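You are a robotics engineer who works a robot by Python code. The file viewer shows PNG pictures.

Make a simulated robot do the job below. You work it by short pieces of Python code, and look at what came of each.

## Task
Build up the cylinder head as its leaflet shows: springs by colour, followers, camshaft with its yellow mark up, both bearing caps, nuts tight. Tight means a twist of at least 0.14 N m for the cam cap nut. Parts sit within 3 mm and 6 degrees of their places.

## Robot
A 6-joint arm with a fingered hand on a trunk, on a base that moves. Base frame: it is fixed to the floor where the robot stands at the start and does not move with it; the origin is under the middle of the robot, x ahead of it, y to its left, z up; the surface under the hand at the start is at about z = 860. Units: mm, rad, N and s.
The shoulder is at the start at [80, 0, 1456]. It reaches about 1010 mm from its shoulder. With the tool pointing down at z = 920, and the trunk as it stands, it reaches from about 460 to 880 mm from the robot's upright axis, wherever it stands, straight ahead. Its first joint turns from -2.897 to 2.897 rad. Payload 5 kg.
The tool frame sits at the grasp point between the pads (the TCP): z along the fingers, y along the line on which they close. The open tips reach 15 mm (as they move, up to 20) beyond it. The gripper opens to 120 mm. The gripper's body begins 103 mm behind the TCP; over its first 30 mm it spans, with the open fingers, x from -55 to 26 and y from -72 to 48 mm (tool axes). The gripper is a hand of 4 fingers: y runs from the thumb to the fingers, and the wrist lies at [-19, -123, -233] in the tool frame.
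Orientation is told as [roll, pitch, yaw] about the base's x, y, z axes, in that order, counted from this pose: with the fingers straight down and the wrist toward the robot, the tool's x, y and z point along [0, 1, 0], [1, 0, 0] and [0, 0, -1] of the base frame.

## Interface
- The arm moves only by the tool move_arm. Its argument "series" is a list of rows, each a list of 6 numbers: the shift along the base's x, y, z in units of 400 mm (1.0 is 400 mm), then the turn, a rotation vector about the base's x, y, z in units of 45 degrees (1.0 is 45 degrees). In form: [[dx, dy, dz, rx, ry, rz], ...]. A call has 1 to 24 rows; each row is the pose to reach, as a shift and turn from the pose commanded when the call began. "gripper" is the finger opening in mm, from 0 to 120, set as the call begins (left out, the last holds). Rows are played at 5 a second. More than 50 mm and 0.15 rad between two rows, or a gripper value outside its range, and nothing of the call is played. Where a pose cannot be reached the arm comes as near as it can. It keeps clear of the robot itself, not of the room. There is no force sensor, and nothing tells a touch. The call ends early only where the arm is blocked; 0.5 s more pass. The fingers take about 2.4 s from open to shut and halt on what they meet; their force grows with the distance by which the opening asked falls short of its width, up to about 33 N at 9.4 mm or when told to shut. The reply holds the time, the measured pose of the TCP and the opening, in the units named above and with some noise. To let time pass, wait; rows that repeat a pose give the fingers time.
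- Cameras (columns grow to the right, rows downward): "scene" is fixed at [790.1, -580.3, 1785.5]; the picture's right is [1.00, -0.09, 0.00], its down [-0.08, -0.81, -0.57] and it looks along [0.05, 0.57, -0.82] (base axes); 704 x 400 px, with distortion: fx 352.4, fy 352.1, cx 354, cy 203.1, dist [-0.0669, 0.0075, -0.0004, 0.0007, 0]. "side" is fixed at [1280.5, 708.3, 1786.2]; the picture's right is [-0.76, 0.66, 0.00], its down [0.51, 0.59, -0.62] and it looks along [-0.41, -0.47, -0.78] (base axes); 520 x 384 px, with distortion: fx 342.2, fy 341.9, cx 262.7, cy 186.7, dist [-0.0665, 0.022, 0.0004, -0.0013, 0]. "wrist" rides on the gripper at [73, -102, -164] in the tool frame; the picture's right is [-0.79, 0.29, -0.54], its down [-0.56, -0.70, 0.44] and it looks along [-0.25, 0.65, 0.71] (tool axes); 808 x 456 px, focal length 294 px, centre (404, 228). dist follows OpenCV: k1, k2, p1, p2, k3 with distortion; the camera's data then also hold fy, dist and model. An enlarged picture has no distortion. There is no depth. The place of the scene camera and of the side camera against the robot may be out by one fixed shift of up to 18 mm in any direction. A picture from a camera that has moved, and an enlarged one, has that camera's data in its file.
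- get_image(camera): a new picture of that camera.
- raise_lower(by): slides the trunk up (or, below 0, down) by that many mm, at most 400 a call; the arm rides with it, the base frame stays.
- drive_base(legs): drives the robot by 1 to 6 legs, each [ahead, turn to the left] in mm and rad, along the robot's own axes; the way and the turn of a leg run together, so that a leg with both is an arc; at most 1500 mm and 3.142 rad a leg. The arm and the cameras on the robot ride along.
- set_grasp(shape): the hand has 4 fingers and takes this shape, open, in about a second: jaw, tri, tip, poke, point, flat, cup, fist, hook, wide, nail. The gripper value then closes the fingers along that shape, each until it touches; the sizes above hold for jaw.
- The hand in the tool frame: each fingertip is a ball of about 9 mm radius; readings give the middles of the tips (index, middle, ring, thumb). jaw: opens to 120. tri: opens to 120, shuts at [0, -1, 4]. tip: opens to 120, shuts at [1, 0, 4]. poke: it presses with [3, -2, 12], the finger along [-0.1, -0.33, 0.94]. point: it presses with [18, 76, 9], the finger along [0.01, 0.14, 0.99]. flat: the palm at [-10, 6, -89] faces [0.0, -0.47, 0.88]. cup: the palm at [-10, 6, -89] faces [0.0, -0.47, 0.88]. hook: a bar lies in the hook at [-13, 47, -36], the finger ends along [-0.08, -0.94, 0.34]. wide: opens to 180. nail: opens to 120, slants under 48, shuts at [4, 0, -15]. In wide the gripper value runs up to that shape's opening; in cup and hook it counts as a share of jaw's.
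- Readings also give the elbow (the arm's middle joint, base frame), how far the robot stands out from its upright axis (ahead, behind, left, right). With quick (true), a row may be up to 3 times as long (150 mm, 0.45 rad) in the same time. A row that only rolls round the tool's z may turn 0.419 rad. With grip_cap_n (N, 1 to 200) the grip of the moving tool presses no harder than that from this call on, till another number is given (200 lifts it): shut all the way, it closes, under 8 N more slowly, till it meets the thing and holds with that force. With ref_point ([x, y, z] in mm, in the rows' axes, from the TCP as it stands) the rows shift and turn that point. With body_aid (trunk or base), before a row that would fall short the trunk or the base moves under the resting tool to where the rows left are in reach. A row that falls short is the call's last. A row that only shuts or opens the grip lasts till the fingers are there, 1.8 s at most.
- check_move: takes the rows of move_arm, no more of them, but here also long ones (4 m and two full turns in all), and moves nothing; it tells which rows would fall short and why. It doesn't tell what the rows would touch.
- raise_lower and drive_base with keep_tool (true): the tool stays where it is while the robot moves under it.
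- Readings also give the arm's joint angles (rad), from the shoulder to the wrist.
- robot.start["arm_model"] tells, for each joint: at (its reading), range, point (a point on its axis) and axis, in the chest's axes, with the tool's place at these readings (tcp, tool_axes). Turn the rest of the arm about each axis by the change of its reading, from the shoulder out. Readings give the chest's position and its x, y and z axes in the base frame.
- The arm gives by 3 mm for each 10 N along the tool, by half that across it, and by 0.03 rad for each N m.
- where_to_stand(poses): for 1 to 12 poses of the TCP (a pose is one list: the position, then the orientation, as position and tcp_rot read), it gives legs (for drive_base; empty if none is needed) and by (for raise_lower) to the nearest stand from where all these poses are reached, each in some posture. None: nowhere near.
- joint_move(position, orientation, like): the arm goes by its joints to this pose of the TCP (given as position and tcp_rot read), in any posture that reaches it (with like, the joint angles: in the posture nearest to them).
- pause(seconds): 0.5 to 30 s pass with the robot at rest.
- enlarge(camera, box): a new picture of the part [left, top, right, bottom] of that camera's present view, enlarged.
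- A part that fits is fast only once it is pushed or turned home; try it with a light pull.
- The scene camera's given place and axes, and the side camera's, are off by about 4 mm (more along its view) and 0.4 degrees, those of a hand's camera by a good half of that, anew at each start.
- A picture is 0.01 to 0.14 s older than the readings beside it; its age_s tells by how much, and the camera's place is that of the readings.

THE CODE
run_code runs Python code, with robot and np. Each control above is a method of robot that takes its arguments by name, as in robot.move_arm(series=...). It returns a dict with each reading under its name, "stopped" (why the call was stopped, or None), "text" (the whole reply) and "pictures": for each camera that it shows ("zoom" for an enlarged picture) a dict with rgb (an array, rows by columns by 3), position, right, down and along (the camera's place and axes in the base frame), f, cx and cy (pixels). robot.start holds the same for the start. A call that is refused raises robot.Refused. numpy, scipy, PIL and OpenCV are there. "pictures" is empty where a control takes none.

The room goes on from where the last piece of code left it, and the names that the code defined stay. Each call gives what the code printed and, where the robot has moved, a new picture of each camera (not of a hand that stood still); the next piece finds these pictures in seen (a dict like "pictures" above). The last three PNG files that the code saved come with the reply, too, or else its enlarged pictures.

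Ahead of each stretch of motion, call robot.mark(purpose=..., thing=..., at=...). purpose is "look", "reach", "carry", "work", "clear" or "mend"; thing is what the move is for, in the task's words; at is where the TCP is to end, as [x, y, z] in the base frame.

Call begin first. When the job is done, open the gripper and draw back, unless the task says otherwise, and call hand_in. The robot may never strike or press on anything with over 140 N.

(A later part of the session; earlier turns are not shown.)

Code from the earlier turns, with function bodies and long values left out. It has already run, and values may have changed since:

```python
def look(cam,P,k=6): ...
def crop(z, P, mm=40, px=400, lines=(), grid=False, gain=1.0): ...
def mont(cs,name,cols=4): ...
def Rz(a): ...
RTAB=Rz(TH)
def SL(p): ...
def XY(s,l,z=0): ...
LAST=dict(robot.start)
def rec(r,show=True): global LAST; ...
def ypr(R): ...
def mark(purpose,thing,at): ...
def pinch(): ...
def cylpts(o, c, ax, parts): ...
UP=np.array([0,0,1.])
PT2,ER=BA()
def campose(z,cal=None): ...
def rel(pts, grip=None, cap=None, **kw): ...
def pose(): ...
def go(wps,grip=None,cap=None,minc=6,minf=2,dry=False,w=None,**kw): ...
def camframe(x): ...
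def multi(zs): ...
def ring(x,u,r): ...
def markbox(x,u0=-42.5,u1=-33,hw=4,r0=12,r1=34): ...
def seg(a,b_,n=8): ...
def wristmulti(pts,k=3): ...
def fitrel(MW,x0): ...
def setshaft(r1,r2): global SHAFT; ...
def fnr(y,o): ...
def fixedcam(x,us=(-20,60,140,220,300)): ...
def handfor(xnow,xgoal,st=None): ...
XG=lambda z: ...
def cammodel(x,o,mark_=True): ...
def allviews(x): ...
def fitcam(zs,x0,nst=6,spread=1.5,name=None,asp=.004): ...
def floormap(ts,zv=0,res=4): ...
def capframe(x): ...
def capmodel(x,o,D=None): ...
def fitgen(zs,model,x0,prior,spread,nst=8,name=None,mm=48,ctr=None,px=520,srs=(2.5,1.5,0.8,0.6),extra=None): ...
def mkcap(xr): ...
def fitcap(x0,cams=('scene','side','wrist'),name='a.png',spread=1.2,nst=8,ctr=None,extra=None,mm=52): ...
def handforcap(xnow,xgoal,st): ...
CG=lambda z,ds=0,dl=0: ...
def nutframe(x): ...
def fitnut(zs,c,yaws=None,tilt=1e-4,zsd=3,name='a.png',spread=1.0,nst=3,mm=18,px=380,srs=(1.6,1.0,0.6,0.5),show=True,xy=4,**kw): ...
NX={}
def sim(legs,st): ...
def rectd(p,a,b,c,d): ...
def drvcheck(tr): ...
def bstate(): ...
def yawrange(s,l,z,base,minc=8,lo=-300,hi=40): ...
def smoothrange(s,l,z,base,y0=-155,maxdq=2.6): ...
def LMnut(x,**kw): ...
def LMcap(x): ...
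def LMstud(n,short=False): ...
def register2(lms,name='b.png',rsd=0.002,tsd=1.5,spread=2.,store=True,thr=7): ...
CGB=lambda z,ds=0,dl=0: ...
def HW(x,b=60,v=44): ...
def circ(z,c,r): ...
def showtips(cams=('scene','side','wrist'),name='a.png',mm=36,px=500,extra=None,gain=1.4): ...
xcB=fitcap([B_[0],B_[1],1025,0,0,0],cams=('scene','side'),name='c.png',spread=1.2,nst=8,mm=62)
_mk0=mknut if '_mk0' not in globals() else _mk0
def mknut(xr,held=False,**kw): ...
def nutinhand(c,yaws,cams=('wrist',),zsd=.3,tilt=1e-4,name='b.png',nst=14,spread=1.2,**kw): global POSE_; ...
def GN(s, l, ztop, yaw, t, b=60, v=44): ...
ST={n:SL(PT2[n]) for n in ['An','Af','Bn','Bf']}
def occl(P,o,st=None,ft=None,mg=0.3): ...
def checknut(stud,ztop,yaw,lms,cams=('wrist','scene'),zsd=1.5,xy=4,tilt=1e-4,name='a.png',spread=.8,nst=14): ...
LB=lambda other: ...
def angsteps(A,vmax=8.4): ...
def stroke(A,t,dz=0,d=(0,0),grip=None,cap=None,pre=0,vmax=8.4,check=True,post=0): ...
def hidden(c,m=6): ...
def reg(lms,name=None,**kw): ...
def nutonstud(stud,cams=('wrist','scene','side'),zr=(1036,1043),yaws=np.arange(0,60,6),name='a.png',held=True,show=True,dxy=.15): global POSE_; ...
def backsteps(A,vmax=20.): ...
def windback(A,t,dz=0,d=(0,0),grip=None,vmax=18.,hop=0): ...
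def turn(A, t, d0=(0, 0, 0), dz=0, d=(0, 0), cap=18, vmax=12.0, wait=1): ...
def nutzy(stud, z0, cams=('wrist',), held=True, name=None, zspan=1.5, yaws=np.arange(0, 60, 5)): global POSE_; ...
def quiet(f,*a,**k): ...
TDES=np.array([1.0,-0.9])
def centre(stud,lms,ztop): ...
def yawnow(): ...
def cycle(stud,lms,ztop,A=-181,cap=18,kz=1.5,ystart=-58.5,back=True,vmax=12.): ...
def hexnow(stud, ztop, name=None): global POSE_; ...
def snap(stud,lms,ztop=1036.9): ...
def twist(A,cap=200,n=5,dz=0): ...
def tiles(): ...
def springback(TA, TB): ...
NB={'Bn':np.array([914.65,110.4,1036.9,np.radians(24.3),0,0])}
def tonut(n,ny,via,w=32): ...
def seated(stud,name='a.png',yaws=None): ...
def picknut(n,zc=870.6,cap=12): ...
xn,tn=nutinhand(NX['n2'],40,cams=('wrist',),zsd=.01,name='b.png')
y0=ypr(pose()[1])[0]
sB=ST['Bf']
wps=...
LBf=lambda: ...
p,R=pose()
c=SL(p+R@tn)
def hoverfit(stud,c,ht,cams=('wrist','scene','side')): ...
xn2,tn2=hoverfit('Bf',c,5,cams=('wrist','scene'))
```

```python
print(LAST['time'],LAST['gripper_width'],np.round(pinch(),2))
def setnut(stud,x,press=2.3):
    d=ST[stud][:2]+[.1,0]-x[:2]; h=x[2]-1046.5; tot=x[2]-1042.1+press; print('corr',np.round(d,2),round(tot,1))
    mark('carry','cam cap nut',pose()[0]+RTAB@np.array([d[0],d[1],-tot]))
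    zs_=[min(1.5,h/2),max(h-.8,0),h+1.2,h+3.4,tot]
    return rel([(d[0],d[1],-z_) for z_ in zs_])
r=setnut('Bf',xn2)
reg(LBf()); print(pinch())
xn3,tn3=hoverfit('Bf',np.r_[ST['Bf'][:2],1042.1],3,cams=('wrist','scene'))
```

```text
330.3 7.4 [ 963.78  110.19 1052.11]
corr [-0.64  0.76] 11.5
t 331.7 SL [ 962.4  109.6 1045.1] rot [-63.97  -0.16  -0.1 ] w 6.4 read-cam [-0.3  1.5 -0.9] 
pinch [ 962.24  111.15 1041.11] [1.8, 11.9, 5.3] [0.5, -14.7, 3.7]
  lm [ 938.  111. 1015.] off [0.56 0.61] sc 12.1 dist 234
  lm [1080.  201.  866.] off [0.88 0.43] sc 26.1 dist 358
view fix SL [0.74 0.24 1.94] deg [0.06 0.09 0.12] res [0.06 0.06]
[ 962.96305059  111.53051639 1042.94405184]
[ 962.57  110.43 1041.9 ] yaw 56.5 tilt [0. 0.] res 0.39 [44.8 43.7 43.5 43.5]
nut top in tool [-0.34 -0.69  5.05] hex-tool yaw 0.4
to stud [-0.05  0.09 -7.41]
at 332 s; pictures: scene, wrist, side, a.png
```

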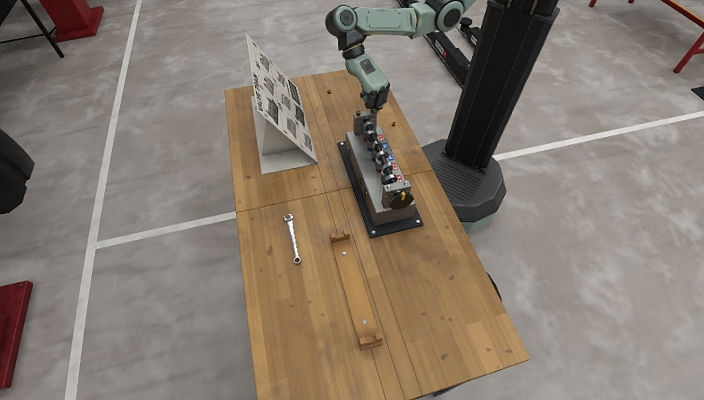

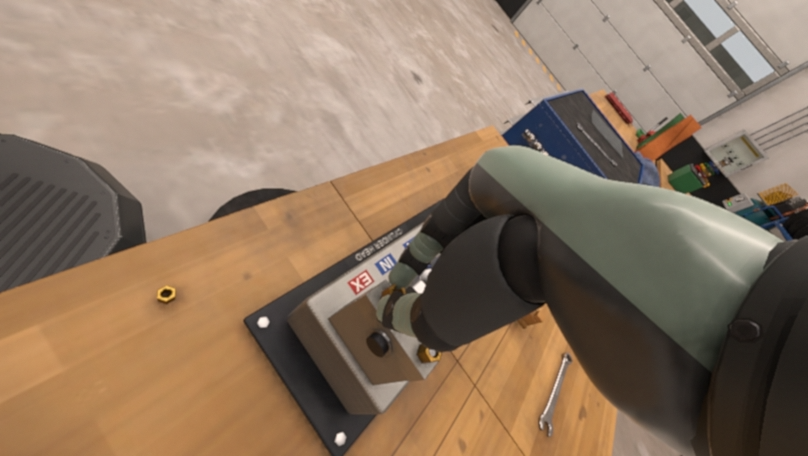

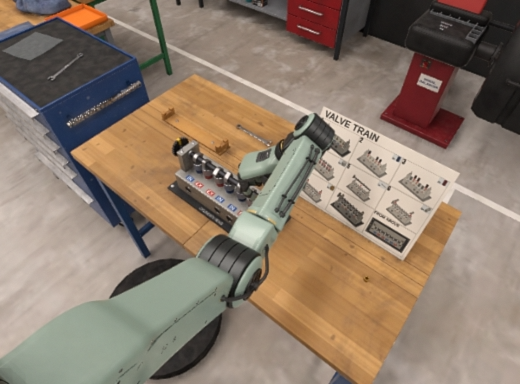

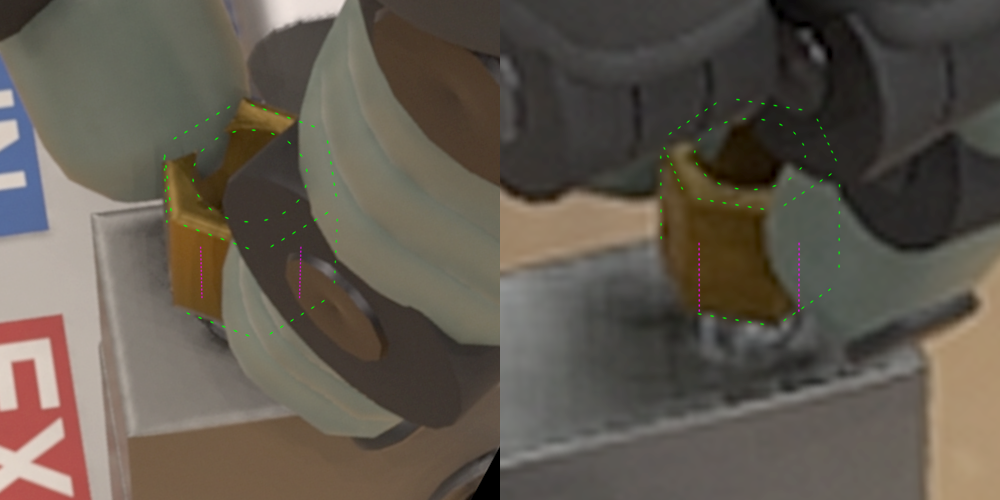

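```python
mark('work','cam cap nut',pose()[0])
HEX={'Bf':[56.5]}; TURNED={'Bf':0.}
y0=yawnow(); A=-248-y0
p,R=pose(); ref=R@np.array([tn3[0],tn3[1],0.]); a=backsteps(A,11.)
kw=dict(series=[[0,0,0,0,0,float(x/45)] for x in a],ref_point=[float(x) for x in ref]); ck=robot.check_move(**kw); print(ck['text'][:200])
assert 'every row is in reach' in ck['text']
r=rec(robot.move_arm(grip_cap_n=14.,**kw))
h,ht,c1=hexnow('Bf',1041.4); P=XY(*ST['Bf'][:2],1034)
z_,hx,ht2,c2=nutzy('Bf',1041.4,cams=('scene',))
mont([c1]+c2+[crop(look('side',P,6),P,22,380,gain=1.4)],'a.png')
```

```text
every row is in reach
fingertips at the last pose, as now bent (base frame): [[917.0, 290.0, 1038.0], [936.0, 284.0, 1113.0], [956.0, 294.0, 1121.0], [933.0, 268.0, 1039.0]]
t 335.8 SL [ 959.9  112.1 1044.8] rot [111.97  -0.16   0.28] w 8.0 read-cam [ 2.   0.5 -0.2] 
  hex 3.5 hex-tool 11.5 tool -248.0 top in tool [-0.6 -1.4  3.4] sc 20.2 [4, 59, 59, 57, 56] | w 8.0 [2.0, 10.9, 4.3] [0.7, -15.2, 3.0]
  nut Bf top 1041.25 hex 1.9 hex-tool 9.9 side -0.18 res 0.58 sc 24
at 336 s; pictures: scene, wrist, side, a.png
```

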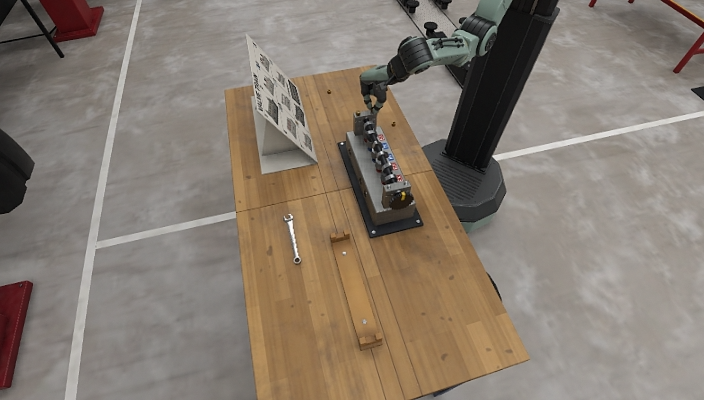

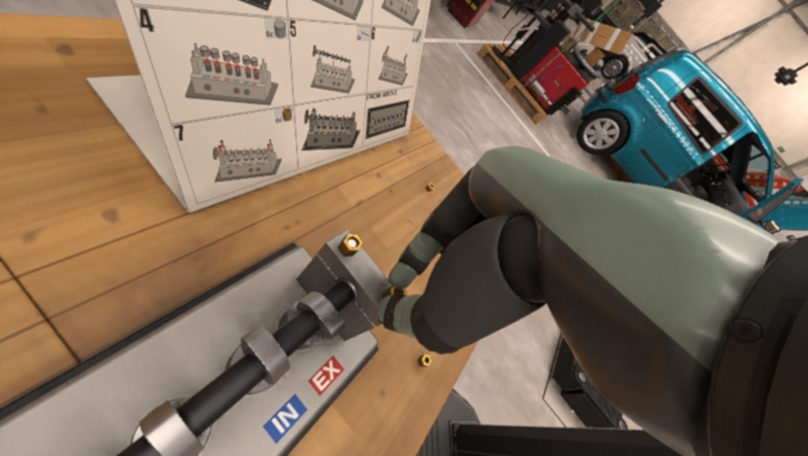

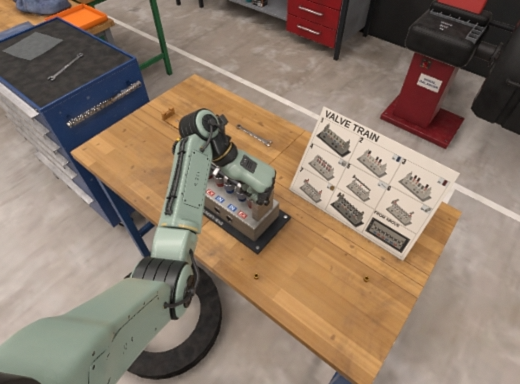

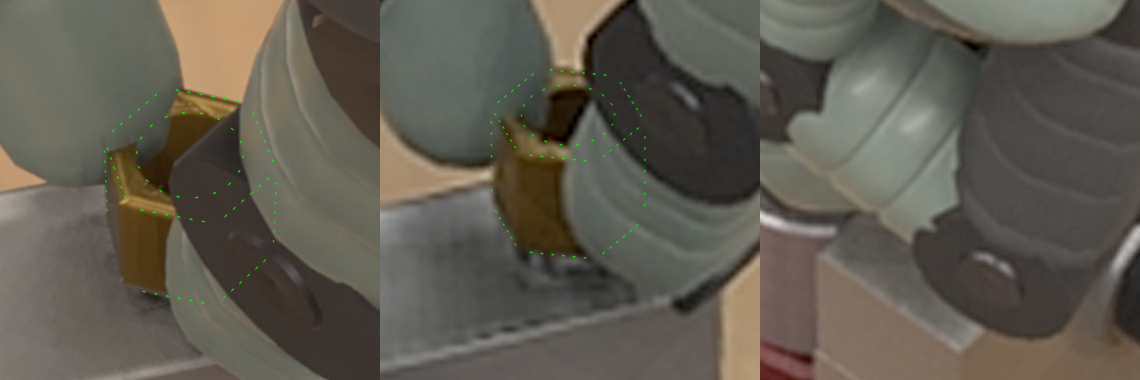

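```python
ZMIN=1036.9; Z0={'Bf':1042.0}
def zpred(stud): return Z0[stud]-TURNED[stud]/360*1.25
def count(stud,h,expect):
    d=(HEX[stud][-1]-h-expect+30)%60-30+expect; HEX[stud].append(h); TURNED[stud]+=d
    print('  turned %.0f, in all %.0f, top should be %.2f'%(d,TURNED[stud],zpred(stud))); return d
def centre2(stud,lms,ztop,h,zc=None):
    x=np.array([ST[stud][0]+.1,ST[stud][1],ztop,np.radians(h),0,0])
    f=quiet(register2,[LMnut(x)]+[l for l in lms if l[2]>40 or not hidden(l[0],8)],name=None,tsd=1.0,rsd=.002); p,R=pose(); c=SL(p+R@np.array([*TDES,4.]))
    d0=np.r_[x[:2],max(ztop-3,ZMIN) if zc is None else zc]-c
    print('  at',np.round(c,2),'yaw %.1f'%ypr(R)[0],'fix',np.round(SL(f[:3]),1),'-> d0',np.round(d0,2)); assert np.abs(d0).max()<5.5
    return d0
def rundown(stud,lms,n,ys,ye,expect,kz=1.5,cap=18,endcam='scene',last_back=True):
    # begins open at the start angle; expect: what the stroke before should have turned
    cs=[]
    for k in range(n):
        h,ht,c0=hexnow(stud,zpred(stud)-expect/360*1.25); d=count(stud,h,expect)
        if abs(d-expect)>20 or abs(ht)>20: print('look!'); cs.append(c0); break
        d0=centre2(stud,lms,zpred(stud),h); A=ye-yawnow(); expect=round(-A/60)*60
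        mark('work','cam cap nut',XY(*ST[stud][:2],zpred(stud)+1))
        r=turn(A,TDES,d0=d0,dz=kz,cap=cap,wait=2); assert not r['stopped']
        print('  grip',r['gripper_width'],r['fingertips'][0],r['fingertips'][3])
        z_,hx,ht2,c1=nutzy(stud,zpred(stud)-expect/360*1.25,cams=(endcam,),zspan=.75); cs+=[c0]+c1
        if abs(r['fingertips'][3][0])>3.5 or r['fingertips'][0][1]-r['fingertips'][3][1]<22: print('fingers flexed or slipped'); break
        if k<n-1 or last_back:
            r=windback(ys-yawnow(),TDES,dz=-kz,grip=25); assert not r['stopped']
    mont(cs,'a.png',4); return expect
r=windback(-63.5-yawnow(),tn3,dz=-2.5,grip=25)
ex=rundown('Bf',LBf(),3,-63.5,-248,180)
```

```text
t 340.0 SL [ 961.1  110.4 1039.4] rot [-63.13  -0.11   0.03] w 26.5 read-cam [-0.5  0.1  0. ] 
  hex 60.0 hex-tool 3.1 tool -63.1 top in tool [ 0.7 -0.4 -1.7] sc 18.7 [60, 0, 0, 0, 0] | w 26.5 [0.7, 20.7, 5.4] [-0.2, -23.5, 2.9]
  turned 177, in all 177, top should be 1041.39
  at [ 962.75  111.9  1036.96] yaw -63.1 fix [1.  0.2 1.6] -> d0 [-0.13 -1.39  1.42]
t 344.5 SL [ 962.1  112.4 1041.6] rot [111.36  -0.35   0.22] w 9.0 read-cam [ 0.7 -0.2  1.3] 
  grip 9.0 [1.4, 11.3, 5.7] [-0.4, -15.3, 2.9]
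  nut Bf top 1040.43 hex 51.0 hex-tool -0.3 side -0.54 res 0.44 sc 23
t 348.7 SL [ 961.   107.4 1042.3] rot [-63.32   0.13  -0.03] w 27.9 read-cam [-1.   1.8 -0.1] 
  hex 57.9 hex-tool 1.2 tool -63.3 top in tool [ 1.3 -2.6  1.3] sc 20.1 [58, 58, 58, 57, 57] | w 27.9 [1.0, 21.7, 5.2] [0.1, -21.8, 3.2]
  turned 182, in all 359, top should be 1040.75
  at [ 963.15  109.55 1039.13] yaw -63.3 fix [1.5 0.7 1. ] -> d0 [-0.53  0.97 -1.38]
t 353.1 SL [ 961.1  113.5 1041.7] rot [111.81  -0.52   0.29] w 7.8 read-cam [ 1.4  0.1 -1.2] 
  grip 7.8 [1.4, 10.9, 5.1] [-1.5, -15.9, 3.1]
  nut Bf top 1039.86 hex 8.1 hex-tool 16.3 side 0.06 res 0.46 sc 23
t 357.3 SL [ 962.3  109.5 1041. ] rot [-63.2   -0.14  -0.15] w 26.5 read-cam [-1.4  0.4  0.2] 
  hex 0.8 hex-tool 4.0 tool -63.2 top in tool [ 1.6 -0.8  1.3] sc 19.9 [1, 1, 0, 2, 60] | w 26.5 [0.6, 22.5, 4.5] [0.1, -22.9, 2.9]
  turned 177, in all 536, top should be 1040.14
  at [ 962.15  110.81 1038.36] yaw -63.2 fix [-0.5  0.1  1.3] -> d0 [ 0.48 -0.3  -1.22]
t 361.7 SL [ 961.7  113.4 1039.5] rot [111.8   -0.38   0.34] w 8.8 read-cam [1.7 1.1 1.1] 
  grip 8.8 [4.2, 11.7, 5.8] [0.1, -15.1, 2.8]
  nut Bf top 1039.19 hex 38.4 hex-tool -13.4 side -0.44 res 0.77 sc 22
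t 365.9 SL [ 962.3  109.2 1037.8] rot [-63.04  -0.15   0.15] w 25.3 read-cam [-1.2 -0.2  1.3]
at 366 s; pictures: scene, wrist, side, a.png
```

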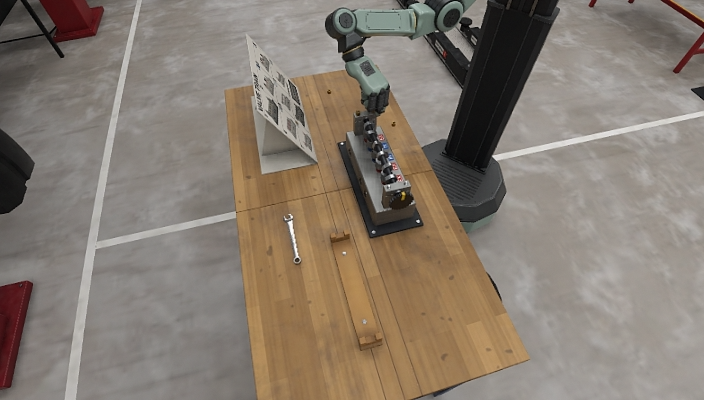

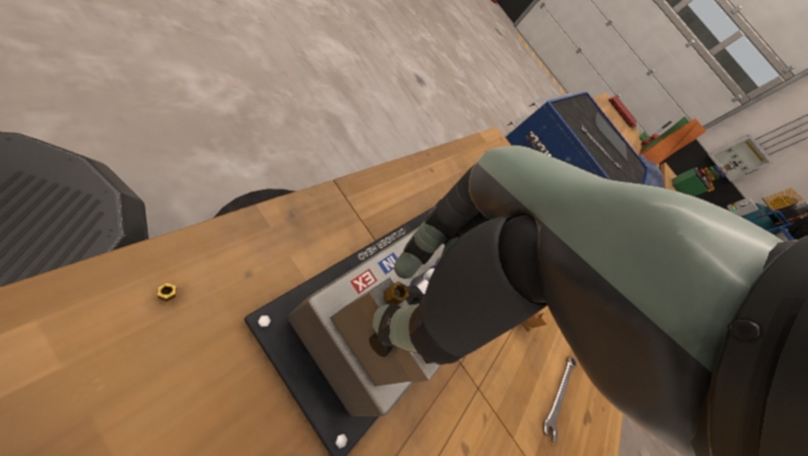

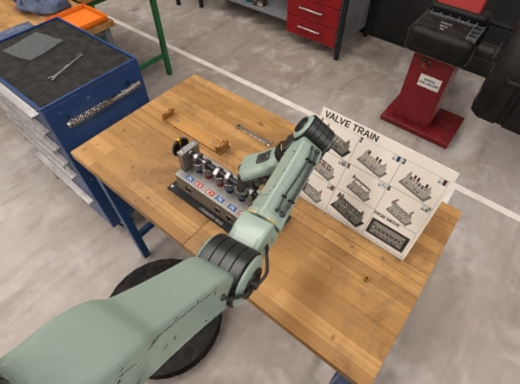

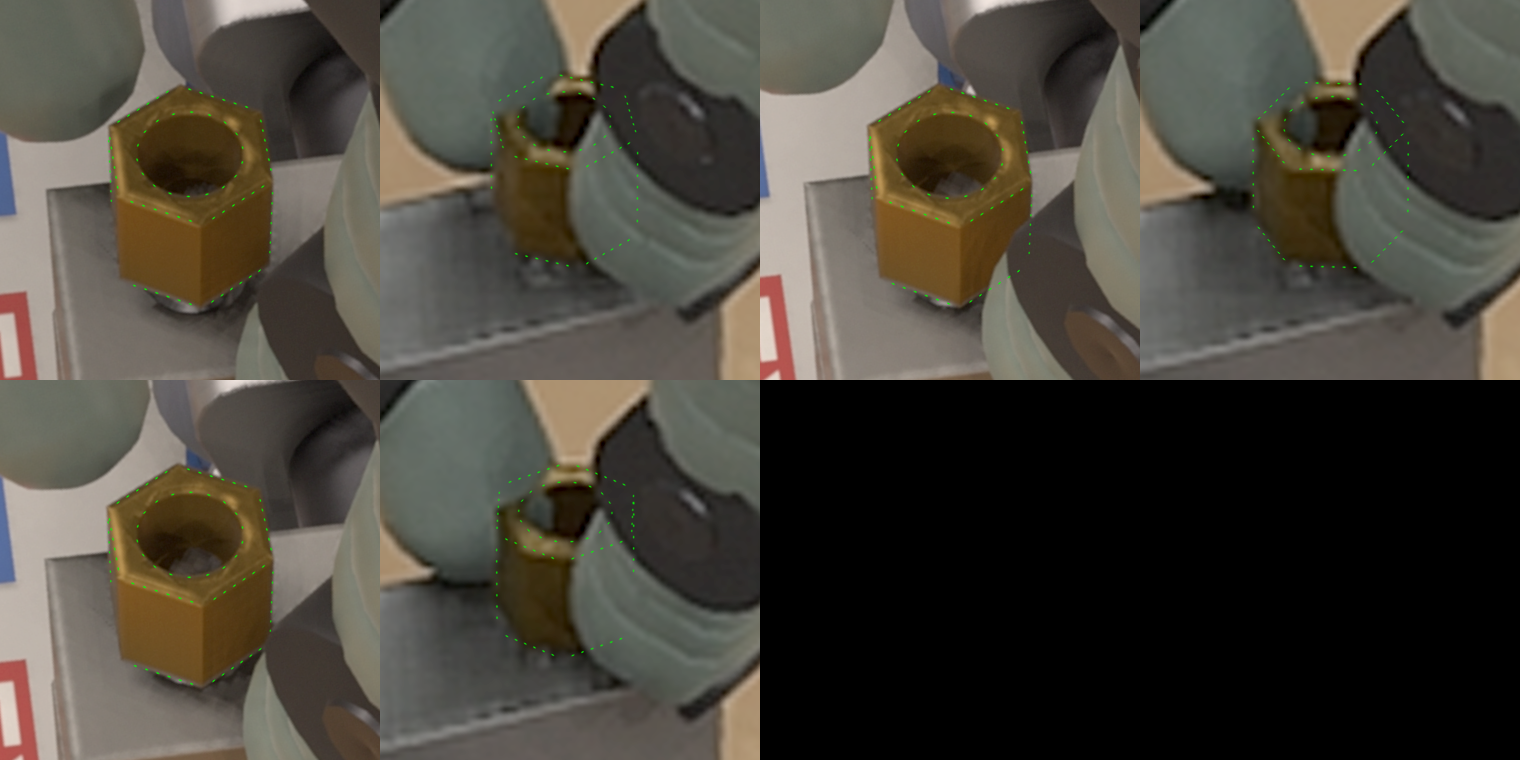

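```python
ex=rundown('Bf',LBf(),3,-63.5,-248,ex,last_back=False)
r=rel([(0,0,0)],grip=25)
quiet(reg,LBf()); z_,hx,ht,c1=nutzy('Bf',1037.5,cams=('scene',)); z_,hx,ht,c2=nutzy('Bf',1037.5,cams=('wrist',)); mont(c1+c2,'b.png'); zsA=[look(c_,XY(*ST['Bf'][:2],1032),6) for c_ in ('scene','wrist')]
```

```text
hex 3.8 hex-tool 6.9 tool -63.0 top in tool [ 0.8 -2.4 -0.9] sc 18.8 [4, 3, 3, 3, 3] | w 25.3 [0.6, 22.2, 5.3] [-0.2, -22.3, 2.6]
  turned 177, in all 713, top should be 1039.53
  at [ 963.44  110.2  1036.  ] yaw -63.0 fix [ 0.7 -0.2  2.2] -> d0 [-0.82  0.32  0.9 ]
t 370.5 SL [ 960.3  112.9 1039.8] rot [111.74  -0.24   0.27] w 7.0 read-cam [1.6 0.5 1.2] 
  grip 7.0 [1.8, 11.4, 4.5] [0.3, -14.4, 3.1]
  nut Bf top 1038.46 hex 7.1 hex-tool 15.4 side 0.12 res 0.76 sc 21
t 374.7 SL [ 960.1  108.7 1039.1] rot [-63.44  -0.04  -0.31] w 25.3 read-cam [-0.9  0.8  1.3] 
  hex 1.2 hex-tool 4.6 tool -63.4 top in tool [ 2.5 -1.8  0.7] sc 19.3 [1, 2, 1, 1, 1] | w 25.3 [1.2, 22.1, 5.6] [0.8, -22.8, 3.7]
  turned 183, in all 895, top should be 1038.89
  at [ 961.63  110.32 1037.57] yaw -63.4 fix [1.  0.3 2.6] -> d0 [ 0.99  0.2  -0.67]
t 379.1 SL [ 960.7  113.2 1040.2] rot [111.48  -0.5    0.53] w 5.2 read-cam [ 1.8  0.2 -0.3] 
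  grip 5.2 [2.7, 11.3, 4.9] [1.9, -15.1, 3.2]
  nut Bf top 1037.95 hex 32.4 hex-tool -19.1 side -0.19 res 0.61 sc 21
t 383.2 SL [ 961.9  108.7 1039.7] rot [-62.97  -0.1   -0.13] w 23.8 read-cam [-1.   1.8 -1.2] 
  hex 54.7 hex-tool -2.4 tool -63.0 top in tool [ 1.3 -1.2  1.4] sc 18.8 [55, 55, 55, 54, 49] | w 23.8 [1.3, 22.0, 5.7] [0.0, -23.2, 3.7]
  turned 187, in all 1082, top should be 1038.24
  at [ 962.64  110.7  1036.54] yaw -63.0 fix [0.2 0.7 0.8] -> d0 [-0.02 -0.18  0.36]
t 388.6 SL [ 961.2  113.8 1039.8] rot [111.86  -0.17   0.34] w 6.1 read-cam [3.9 0.3 1.3] 
  grip 6.1 [5.0, 11.1, 5.0] [3.2, -14.5, 4.5]
  nut Bf top 1037.09 hex 42.9 hex-tool -8.9 side -0.12 res 0.50 sc 22
t 390.2 SL [ 962.3  113.9 1042. ] rot [111.95  -0.01  -0.04] w 22.4 read-cam [ 1.  -0.5 -0.9] 
pinch [ 962.41  112.28 1037.96] [1.4, 21.9, 5.5] [0.3, -23.1, 3.7]
  nut Bf top 1037.50 hex 57.1 hex-tool 5.2 side 0.03 res 0.62 sc 27
  nut Bf top 1037.50 hex 54.0 hex-tool 2.0 side 0.13 res 0.58 sc 20
at 390 s; pictures: scene, wrist, side, a.png, b.png
```

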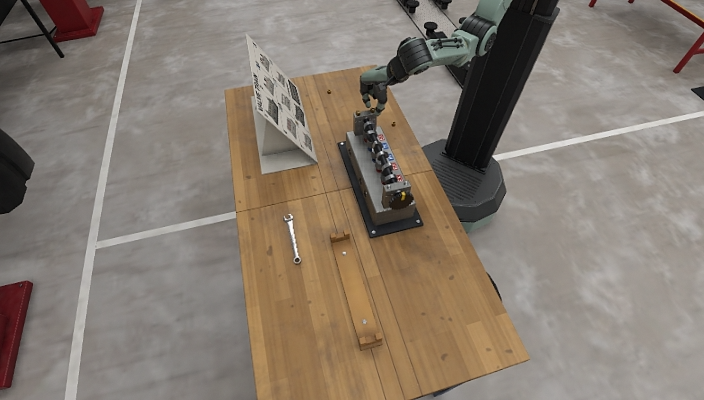

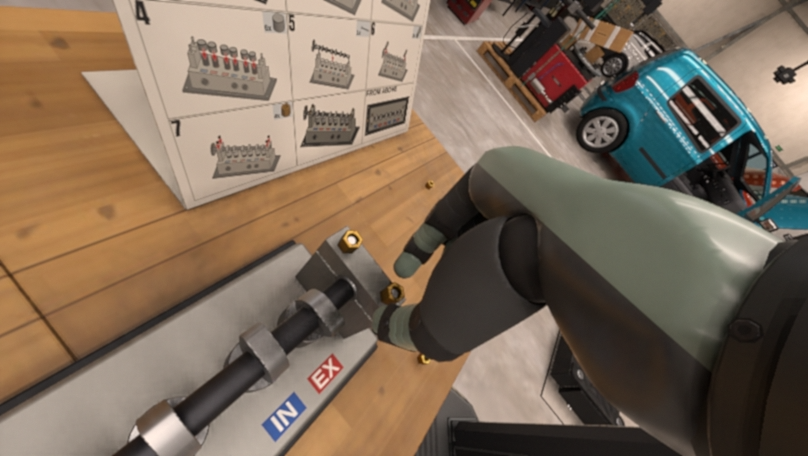

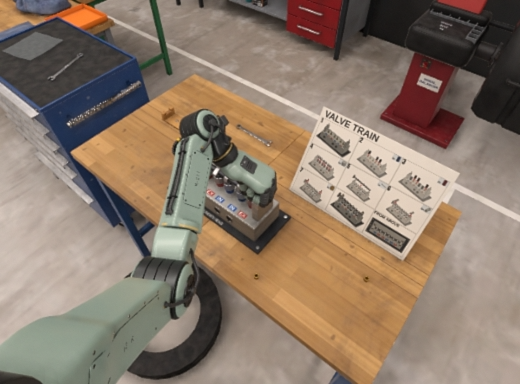

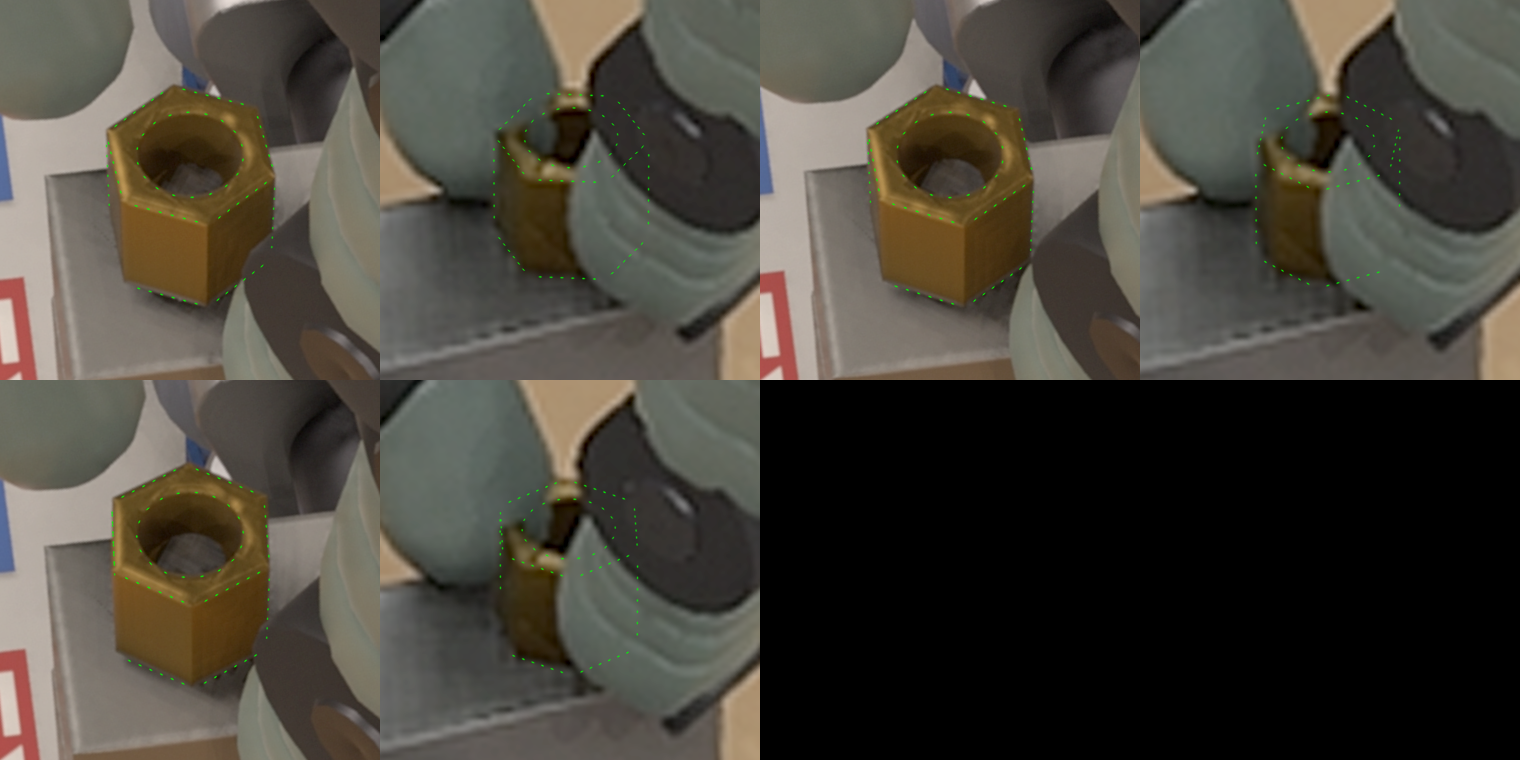

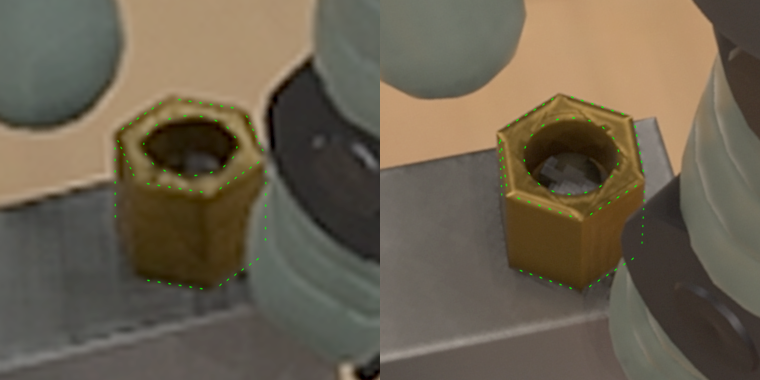

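```python
r=windback(-63.5-yawnow(),TDES,dz=-1.5)
ex=rundown('Bf',LBf(),1,-63.5,-246,ex,cap=12,last_back=False)
h,ht,c1=hexnow('Bf',1037,name='b.png')
```

```text
t 393.1 SL [ 962.5  108.3 1039.5] rot [-63.45   0.04  -0.04] w 22.4 read-cam [-0.4  1.1 -0.5] 
  hex 55.4 hex-tool -1.2 tool -63.5 top in tool [ 0.7 -2.3  1.9] sc 18.6 [55, 55, 55, 55, 56] | w 22.4 [1.4, 21.9, 5.5] [0.3, -23.1, 3.7]
  turned 179, in all 1261, top should be 1037.62
  at [ 963.5   109.95 1036.56] yaw -63.4 fix [0.6 0.4 1.1] -> d0 [-0.88  0.57  0.34]
t 397.5 SL [ 961.5  113.7 1040.6] rot [113.59  -0.22   0.39] w 4.9 read-cam [1.8 0.6 0.7] 
  grip 4.9 [2.2, 12.0, 5.2] [0.0, -14.7, 3.8]
  nut Bf top 1036.65 hex 3.6 hex-tool 10.0 side 0.17 res 0.55 sc 23
  hex 3.1 hex-tool 9.4 tool -246.4 top in tool [ 2.  -1.8  3.4] sc 17.8 [3, 55, 56, 59, 55] | w 4.9 [2.2, 12.0, 5.2] [0.0, -14.7, 3.8]
at 398 s; pictures: scene, wrist, side, a.png, b.png
```

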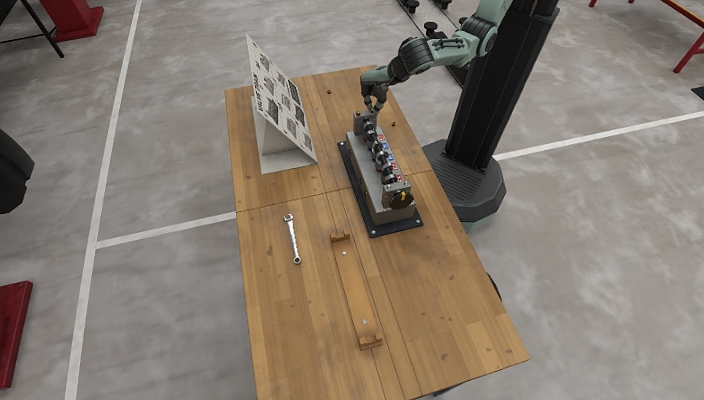

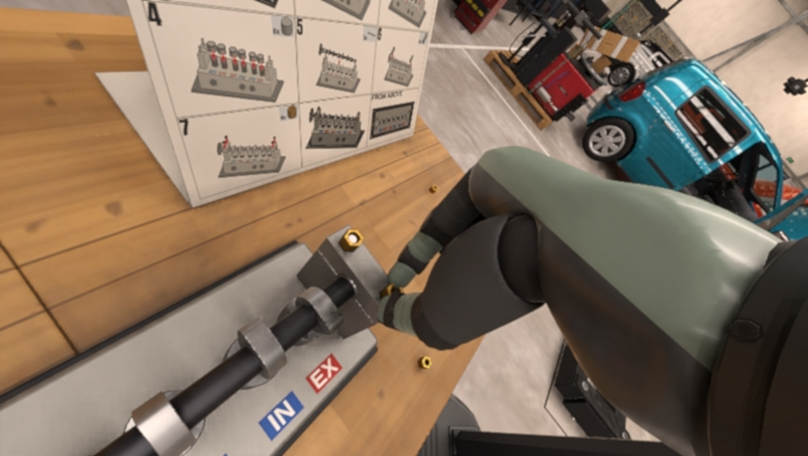

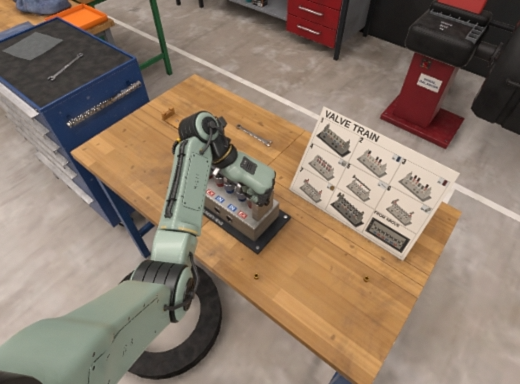

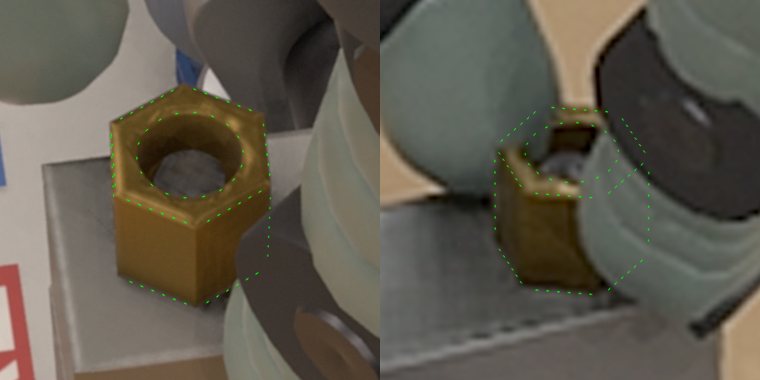

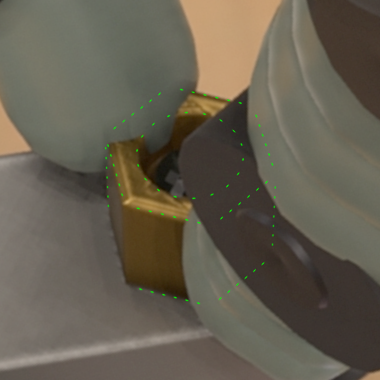

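```python
r=windback(-63.5-yawnow(),TDES,dz=-2.5,grip=25,hop=1.0)
h,ht,c0=hexnow('Bf',1036.9); count('Bf',h,180)
d0=centre2('Bf',LBf(),1036.9,h,zc=1034.2)
def deepturn(A,d0,cap=200,step=5.,wait=4):
    p,R=pose(); ref=R@np.array([*TDES,0.]); e=RTAB@np.array(d0,float); n=int(np.ceil(abs(A)/step)); a=np.linspace(0,A,n+1)[1:]
    kw=dict(series=[[float(x) for x in (*(e/400),0,0,0)]]*wait+[[float(x) for x in (*(e/400),0,0,x_/45)] for x_ in a],ref_point=[float(x) for x in ref])
    assert 'every row is in reach' in robot.check_move(**kw)['text']
    return rec(robot.move_arm(gripper=0.,grip_cap_n=float(cap),**kw))
mark('work','cam cap nut',XY(*ST['Bf'][:2],1038))
r=deepturn(-33,d0,cap=27)
s1=snap('Bf',LBf()); mont([c0]+s1['cs'],'a.png',4)
```

```text
t 402.1 SL [ 961.1  110.7 1039.8] rot [-63.03  -0.39  -0.05] w 23.6 read-cam [-0.2  0.5 -0.6] 
  hex 2.9 hex-tool 5.9 tool -63.0 top in tool [ 0.7 -0.1  3.2] sc 20.4 [3, 1, 1, 1, 1] | w 23.6 [1.4, 21.9, 4.7] [0.1, -23.5, 2.5]
  turned 172, in all 1434, top should be 1037.02
  at [ 962.48  111.67 1036.92] yaw -63.0 fix [ 0.9 -0.1  1.1] -> d0 [ 0.14 -1.16 -2.72]
t 404.8 SL [ 960.7  107.7 1037.4] rot [-95.95  -0.01   0.22] w 4.9 read-cam [ 0.9  0.6 -0.1] 
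  centre-stud [ 1.38 -1.96 -2.66] ypr [-95.87   0.04   0.2 ]
  hex 45.0 hex-tool 20.8 tool -95.9 top in tool [-0.5 -2.6  1.3] sc 21.9 [45, 46, 45, 45, 45] | w 4.9 [3.3, 9.0, 5.3] [-3.8, -15.6, 3.2]
at 405 s; pictures: scene, wrist, side, a.png
```

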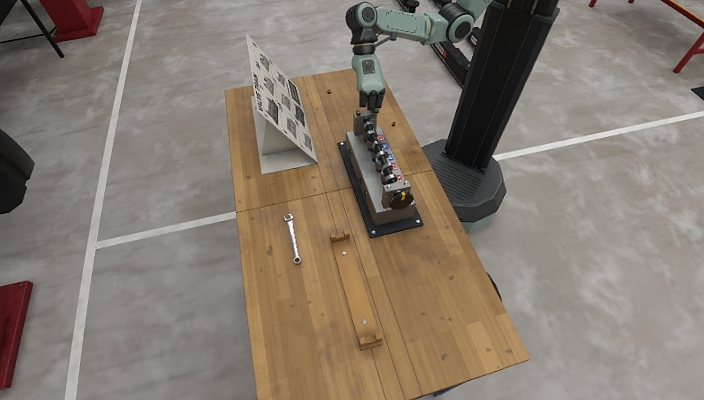

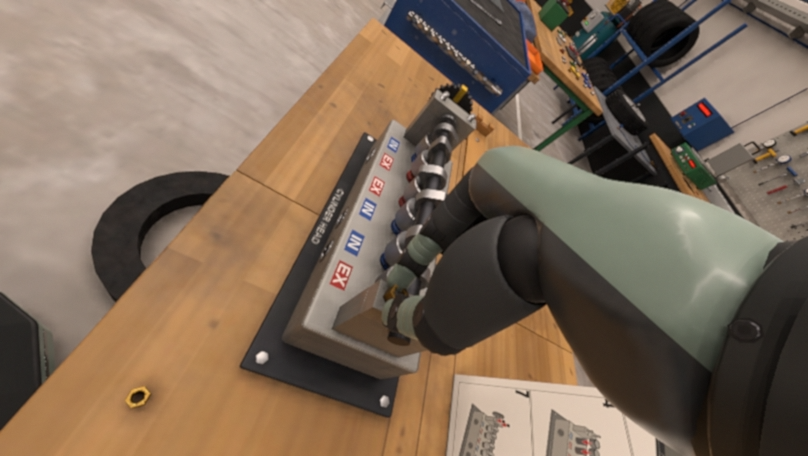

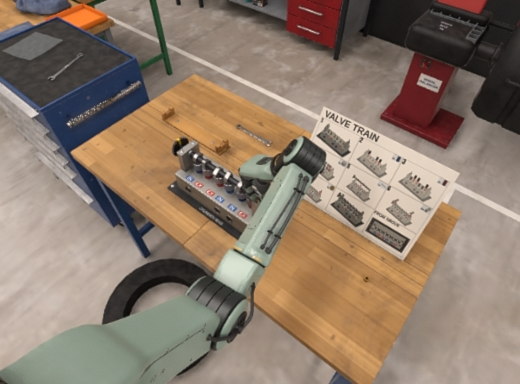

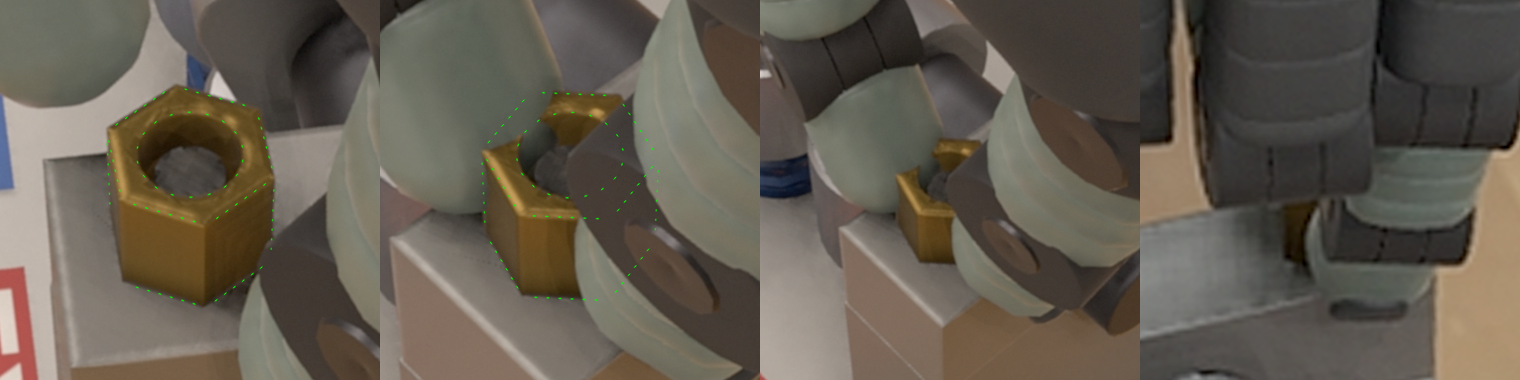

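```python
r=twist(-14,n=4)
s2=snap('Bf',LBf()); mont(s1['cs']+s2['cs'],'a.png',3)
TL=tiles()
```

```text
t 406.0 SL [ 961.7  107.  1036.9] rot [-110.03   -0.17    0.1 ] w 3.7 read-cam [-0.   0.8  0.2] 
  centre-stud [ 1.28 -3.05 -3.33] ypr [-110.04   -0.17    0.1 ]
  hex 39.6 hex-tool 29.6 tool -110.0 top in tool [-1.2 -3.3  0.6] sc 20.0 [40, 40, 39, 42, 39] | w 3.7 [2.5, 8.0, 4.9] [-5.7, -15.3, 2.4]
at 406 s; pictures: scene, wrist, side, a.png
```

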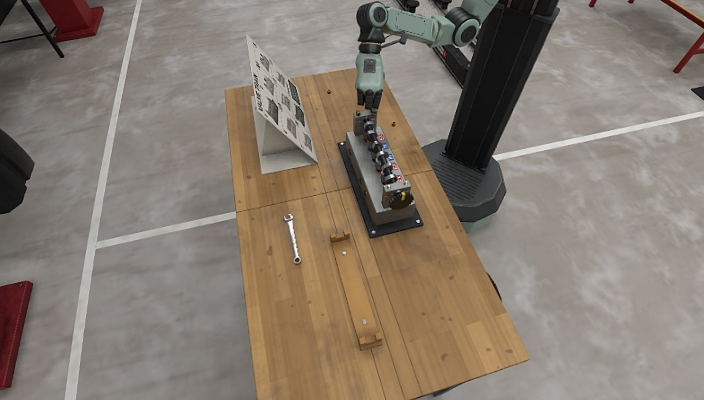

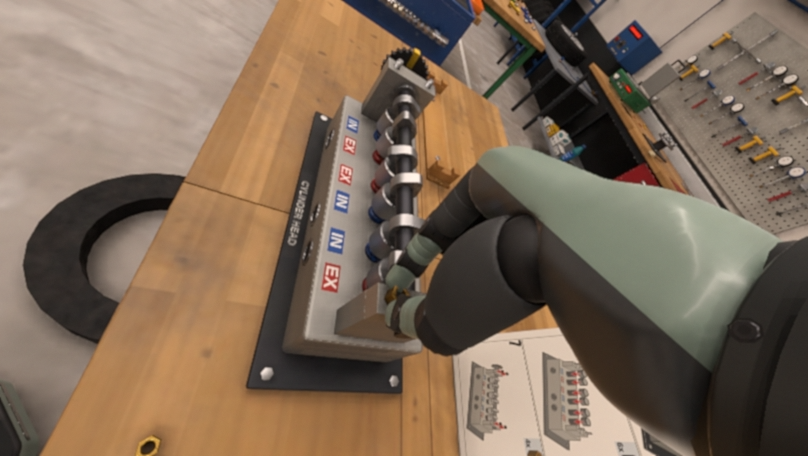

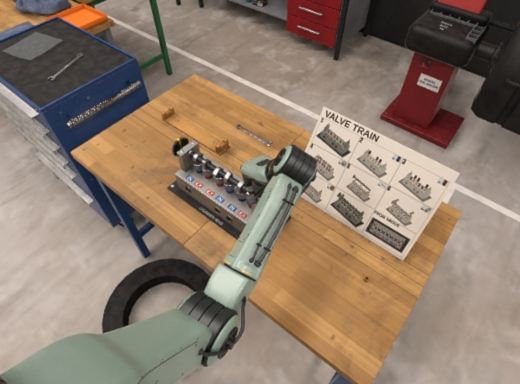

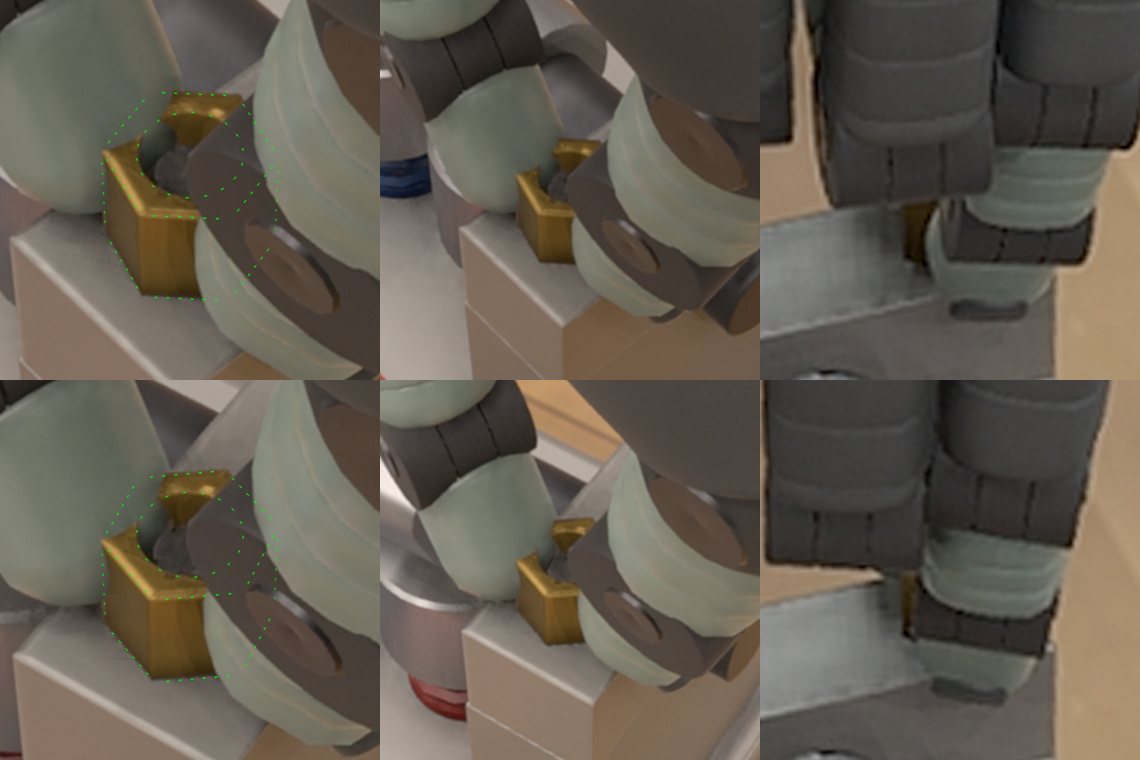

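```python
r=rel([(0,0,0)],grip=27)
TU=tiles(); sb=springback(TL,TU)
h,ht,c3=hexnow('Bf',1036.9,name='a.png'); d0=centre2('Bf',LBf(),1036.9,h,zc=1034.2)
```

```text
t 407.9 SL [ 960.3  107.6 1035.8] rot [-110.22   -0.18   -0.05] w 27.8 read-cam [-0.8  1.7  0.5] 
pinch [ 961.26  108.86 1031.79] [1.1, 23.6, 4.6] [0.2, -23.7, 4.1]
355 features, res 0.26 pinch shift (tool) [-2.56 -0.88  0.05] turn deg (SL) [ 0.148  0.19  -0.188] -> twist 0.11 N m
  hex 39.1 hex-tool 29.3 tool -110.2 top in tool [ 2.  -3.1 -1. ] sc 19.8 [39, 40, 39, 39, 39] | w 27.8 [1.1, 23.6, 4.6] [0.2, -23.7, 4.1]
  at [ 961.4   109.03 1032.71] yaw -110.3 fix [0.1 0.8 0.9] -> d0 [1.22 1.48 1.49]
at 408 s; pictures: scene, wrist, side, a.png
```

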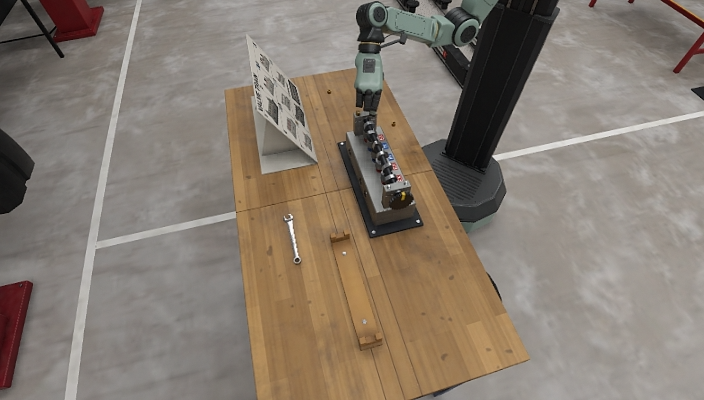

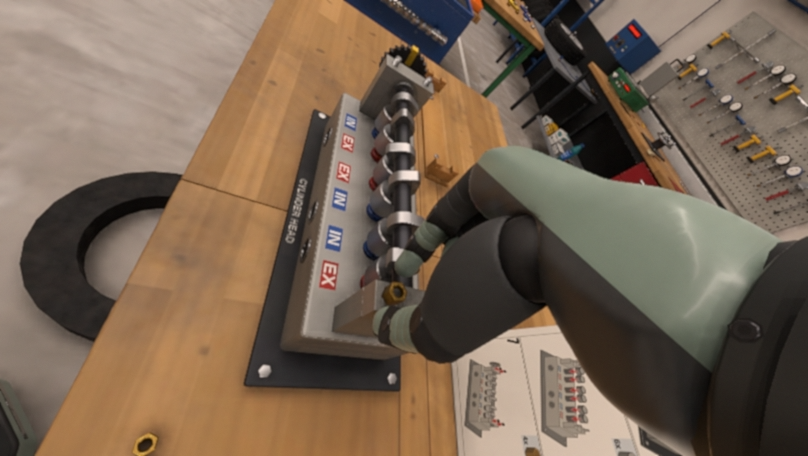

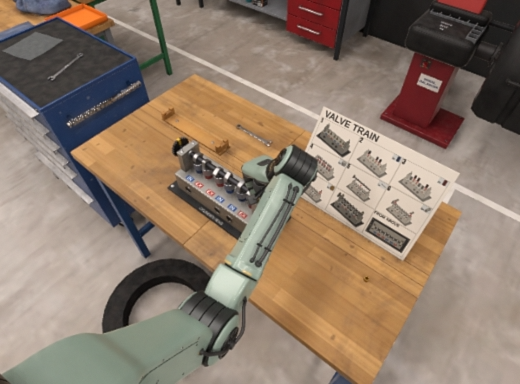

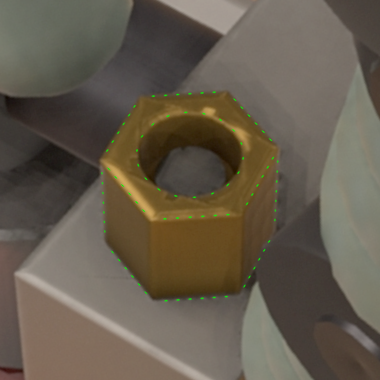

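```python
mark('work','cam cap nut',XY(*ST['Bf'][:2],1038))
r=windback(-87-yawnow(),TDES,dz=d0[2]-.3,d=d0[:2],vmax=12)
h,ht,c0=hexnow('Bf',1036.9); d0=centre2('Bf',LBf(),1036.9,h,zc=1033.8)
def pawl(A,push,d0=(0,0,0),close=True,cap=200,n=6):
    # twist by A about the nut and lean 'push' mm along the tool's -x, so that the index drives the flat
    p,R=pose(); e=RTAB@np.array(d0,float); ref=R@np.array([*TDES,0.]) if close else np.r_[(XY(*ST[pawl.stud][:2])-p)[:2],0]
    xe=Rz(np.radians(A))@R[:,0]; xe[2]=0
    rws=([[float(x) for x in (*(e/400),0,0,0)]]*4 if close else [])+[[float(x) for x in (*((e-xe*push*k/n)/400),0,0,A*k/n/45)] for k in range(1,n+1)]
    kw=dict(series=rws,ref_point=[float(x) for x in ref]); assert 'every row is in reach' in robot.check_move(**kw)['text']
    if close: kw['gripper']=0.
    return rec(robot.move_arm(grip_cap_n=float(cap),**kw))
pawl.stud='Bf'
r=pawl(-18,4,d0)
s1=snap('Bf',LBf()); mont([c0]+s1['cs'],'a.png',4)
```

```text
t 409.1 SL [ 962.1  109.3 1038.6] rot [-87.05  -0.28  -0.09] w 27.4 read-cam [-0.7  1.2  0.6] 
  hex 41.7 hex-tool 8.8 tool -87.1 top in tool [ 0.2 -1.1  1.5] sc 18.3 [42, 41, 41, 41, 41] | w 27.4 [1.1, 23.6, 4.6] [0.2, -23.7, 4.1]
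  at [ 963.63  110.67 1034.79] yaw -87.0 fix [0.7 0.3 0.2] -> d0 [-1.01 -0.16 -0.99]
t 411.6 SL [ 957.2  110.6 1036.1] rot [-105.07   -0.05   -0.09] w 9.5 read-cam [-0.3  0.7  0.2] 
  centre-stud [-3.63  0.87 -3.66] ypr [-105.05   -0.04   -0.12]
  hex 41.0 hex-tool 26.1 tool -105.0 top in tool [ 4.8 -1.   0.4] sc 19.5 [41, 39, 39, 39, 38] | w 9.5 [1.7, 11.9, 4.1] [-0.1, -14.7, 2.0]
at 412 s; pictures: scene, wrist, side, a.png
```

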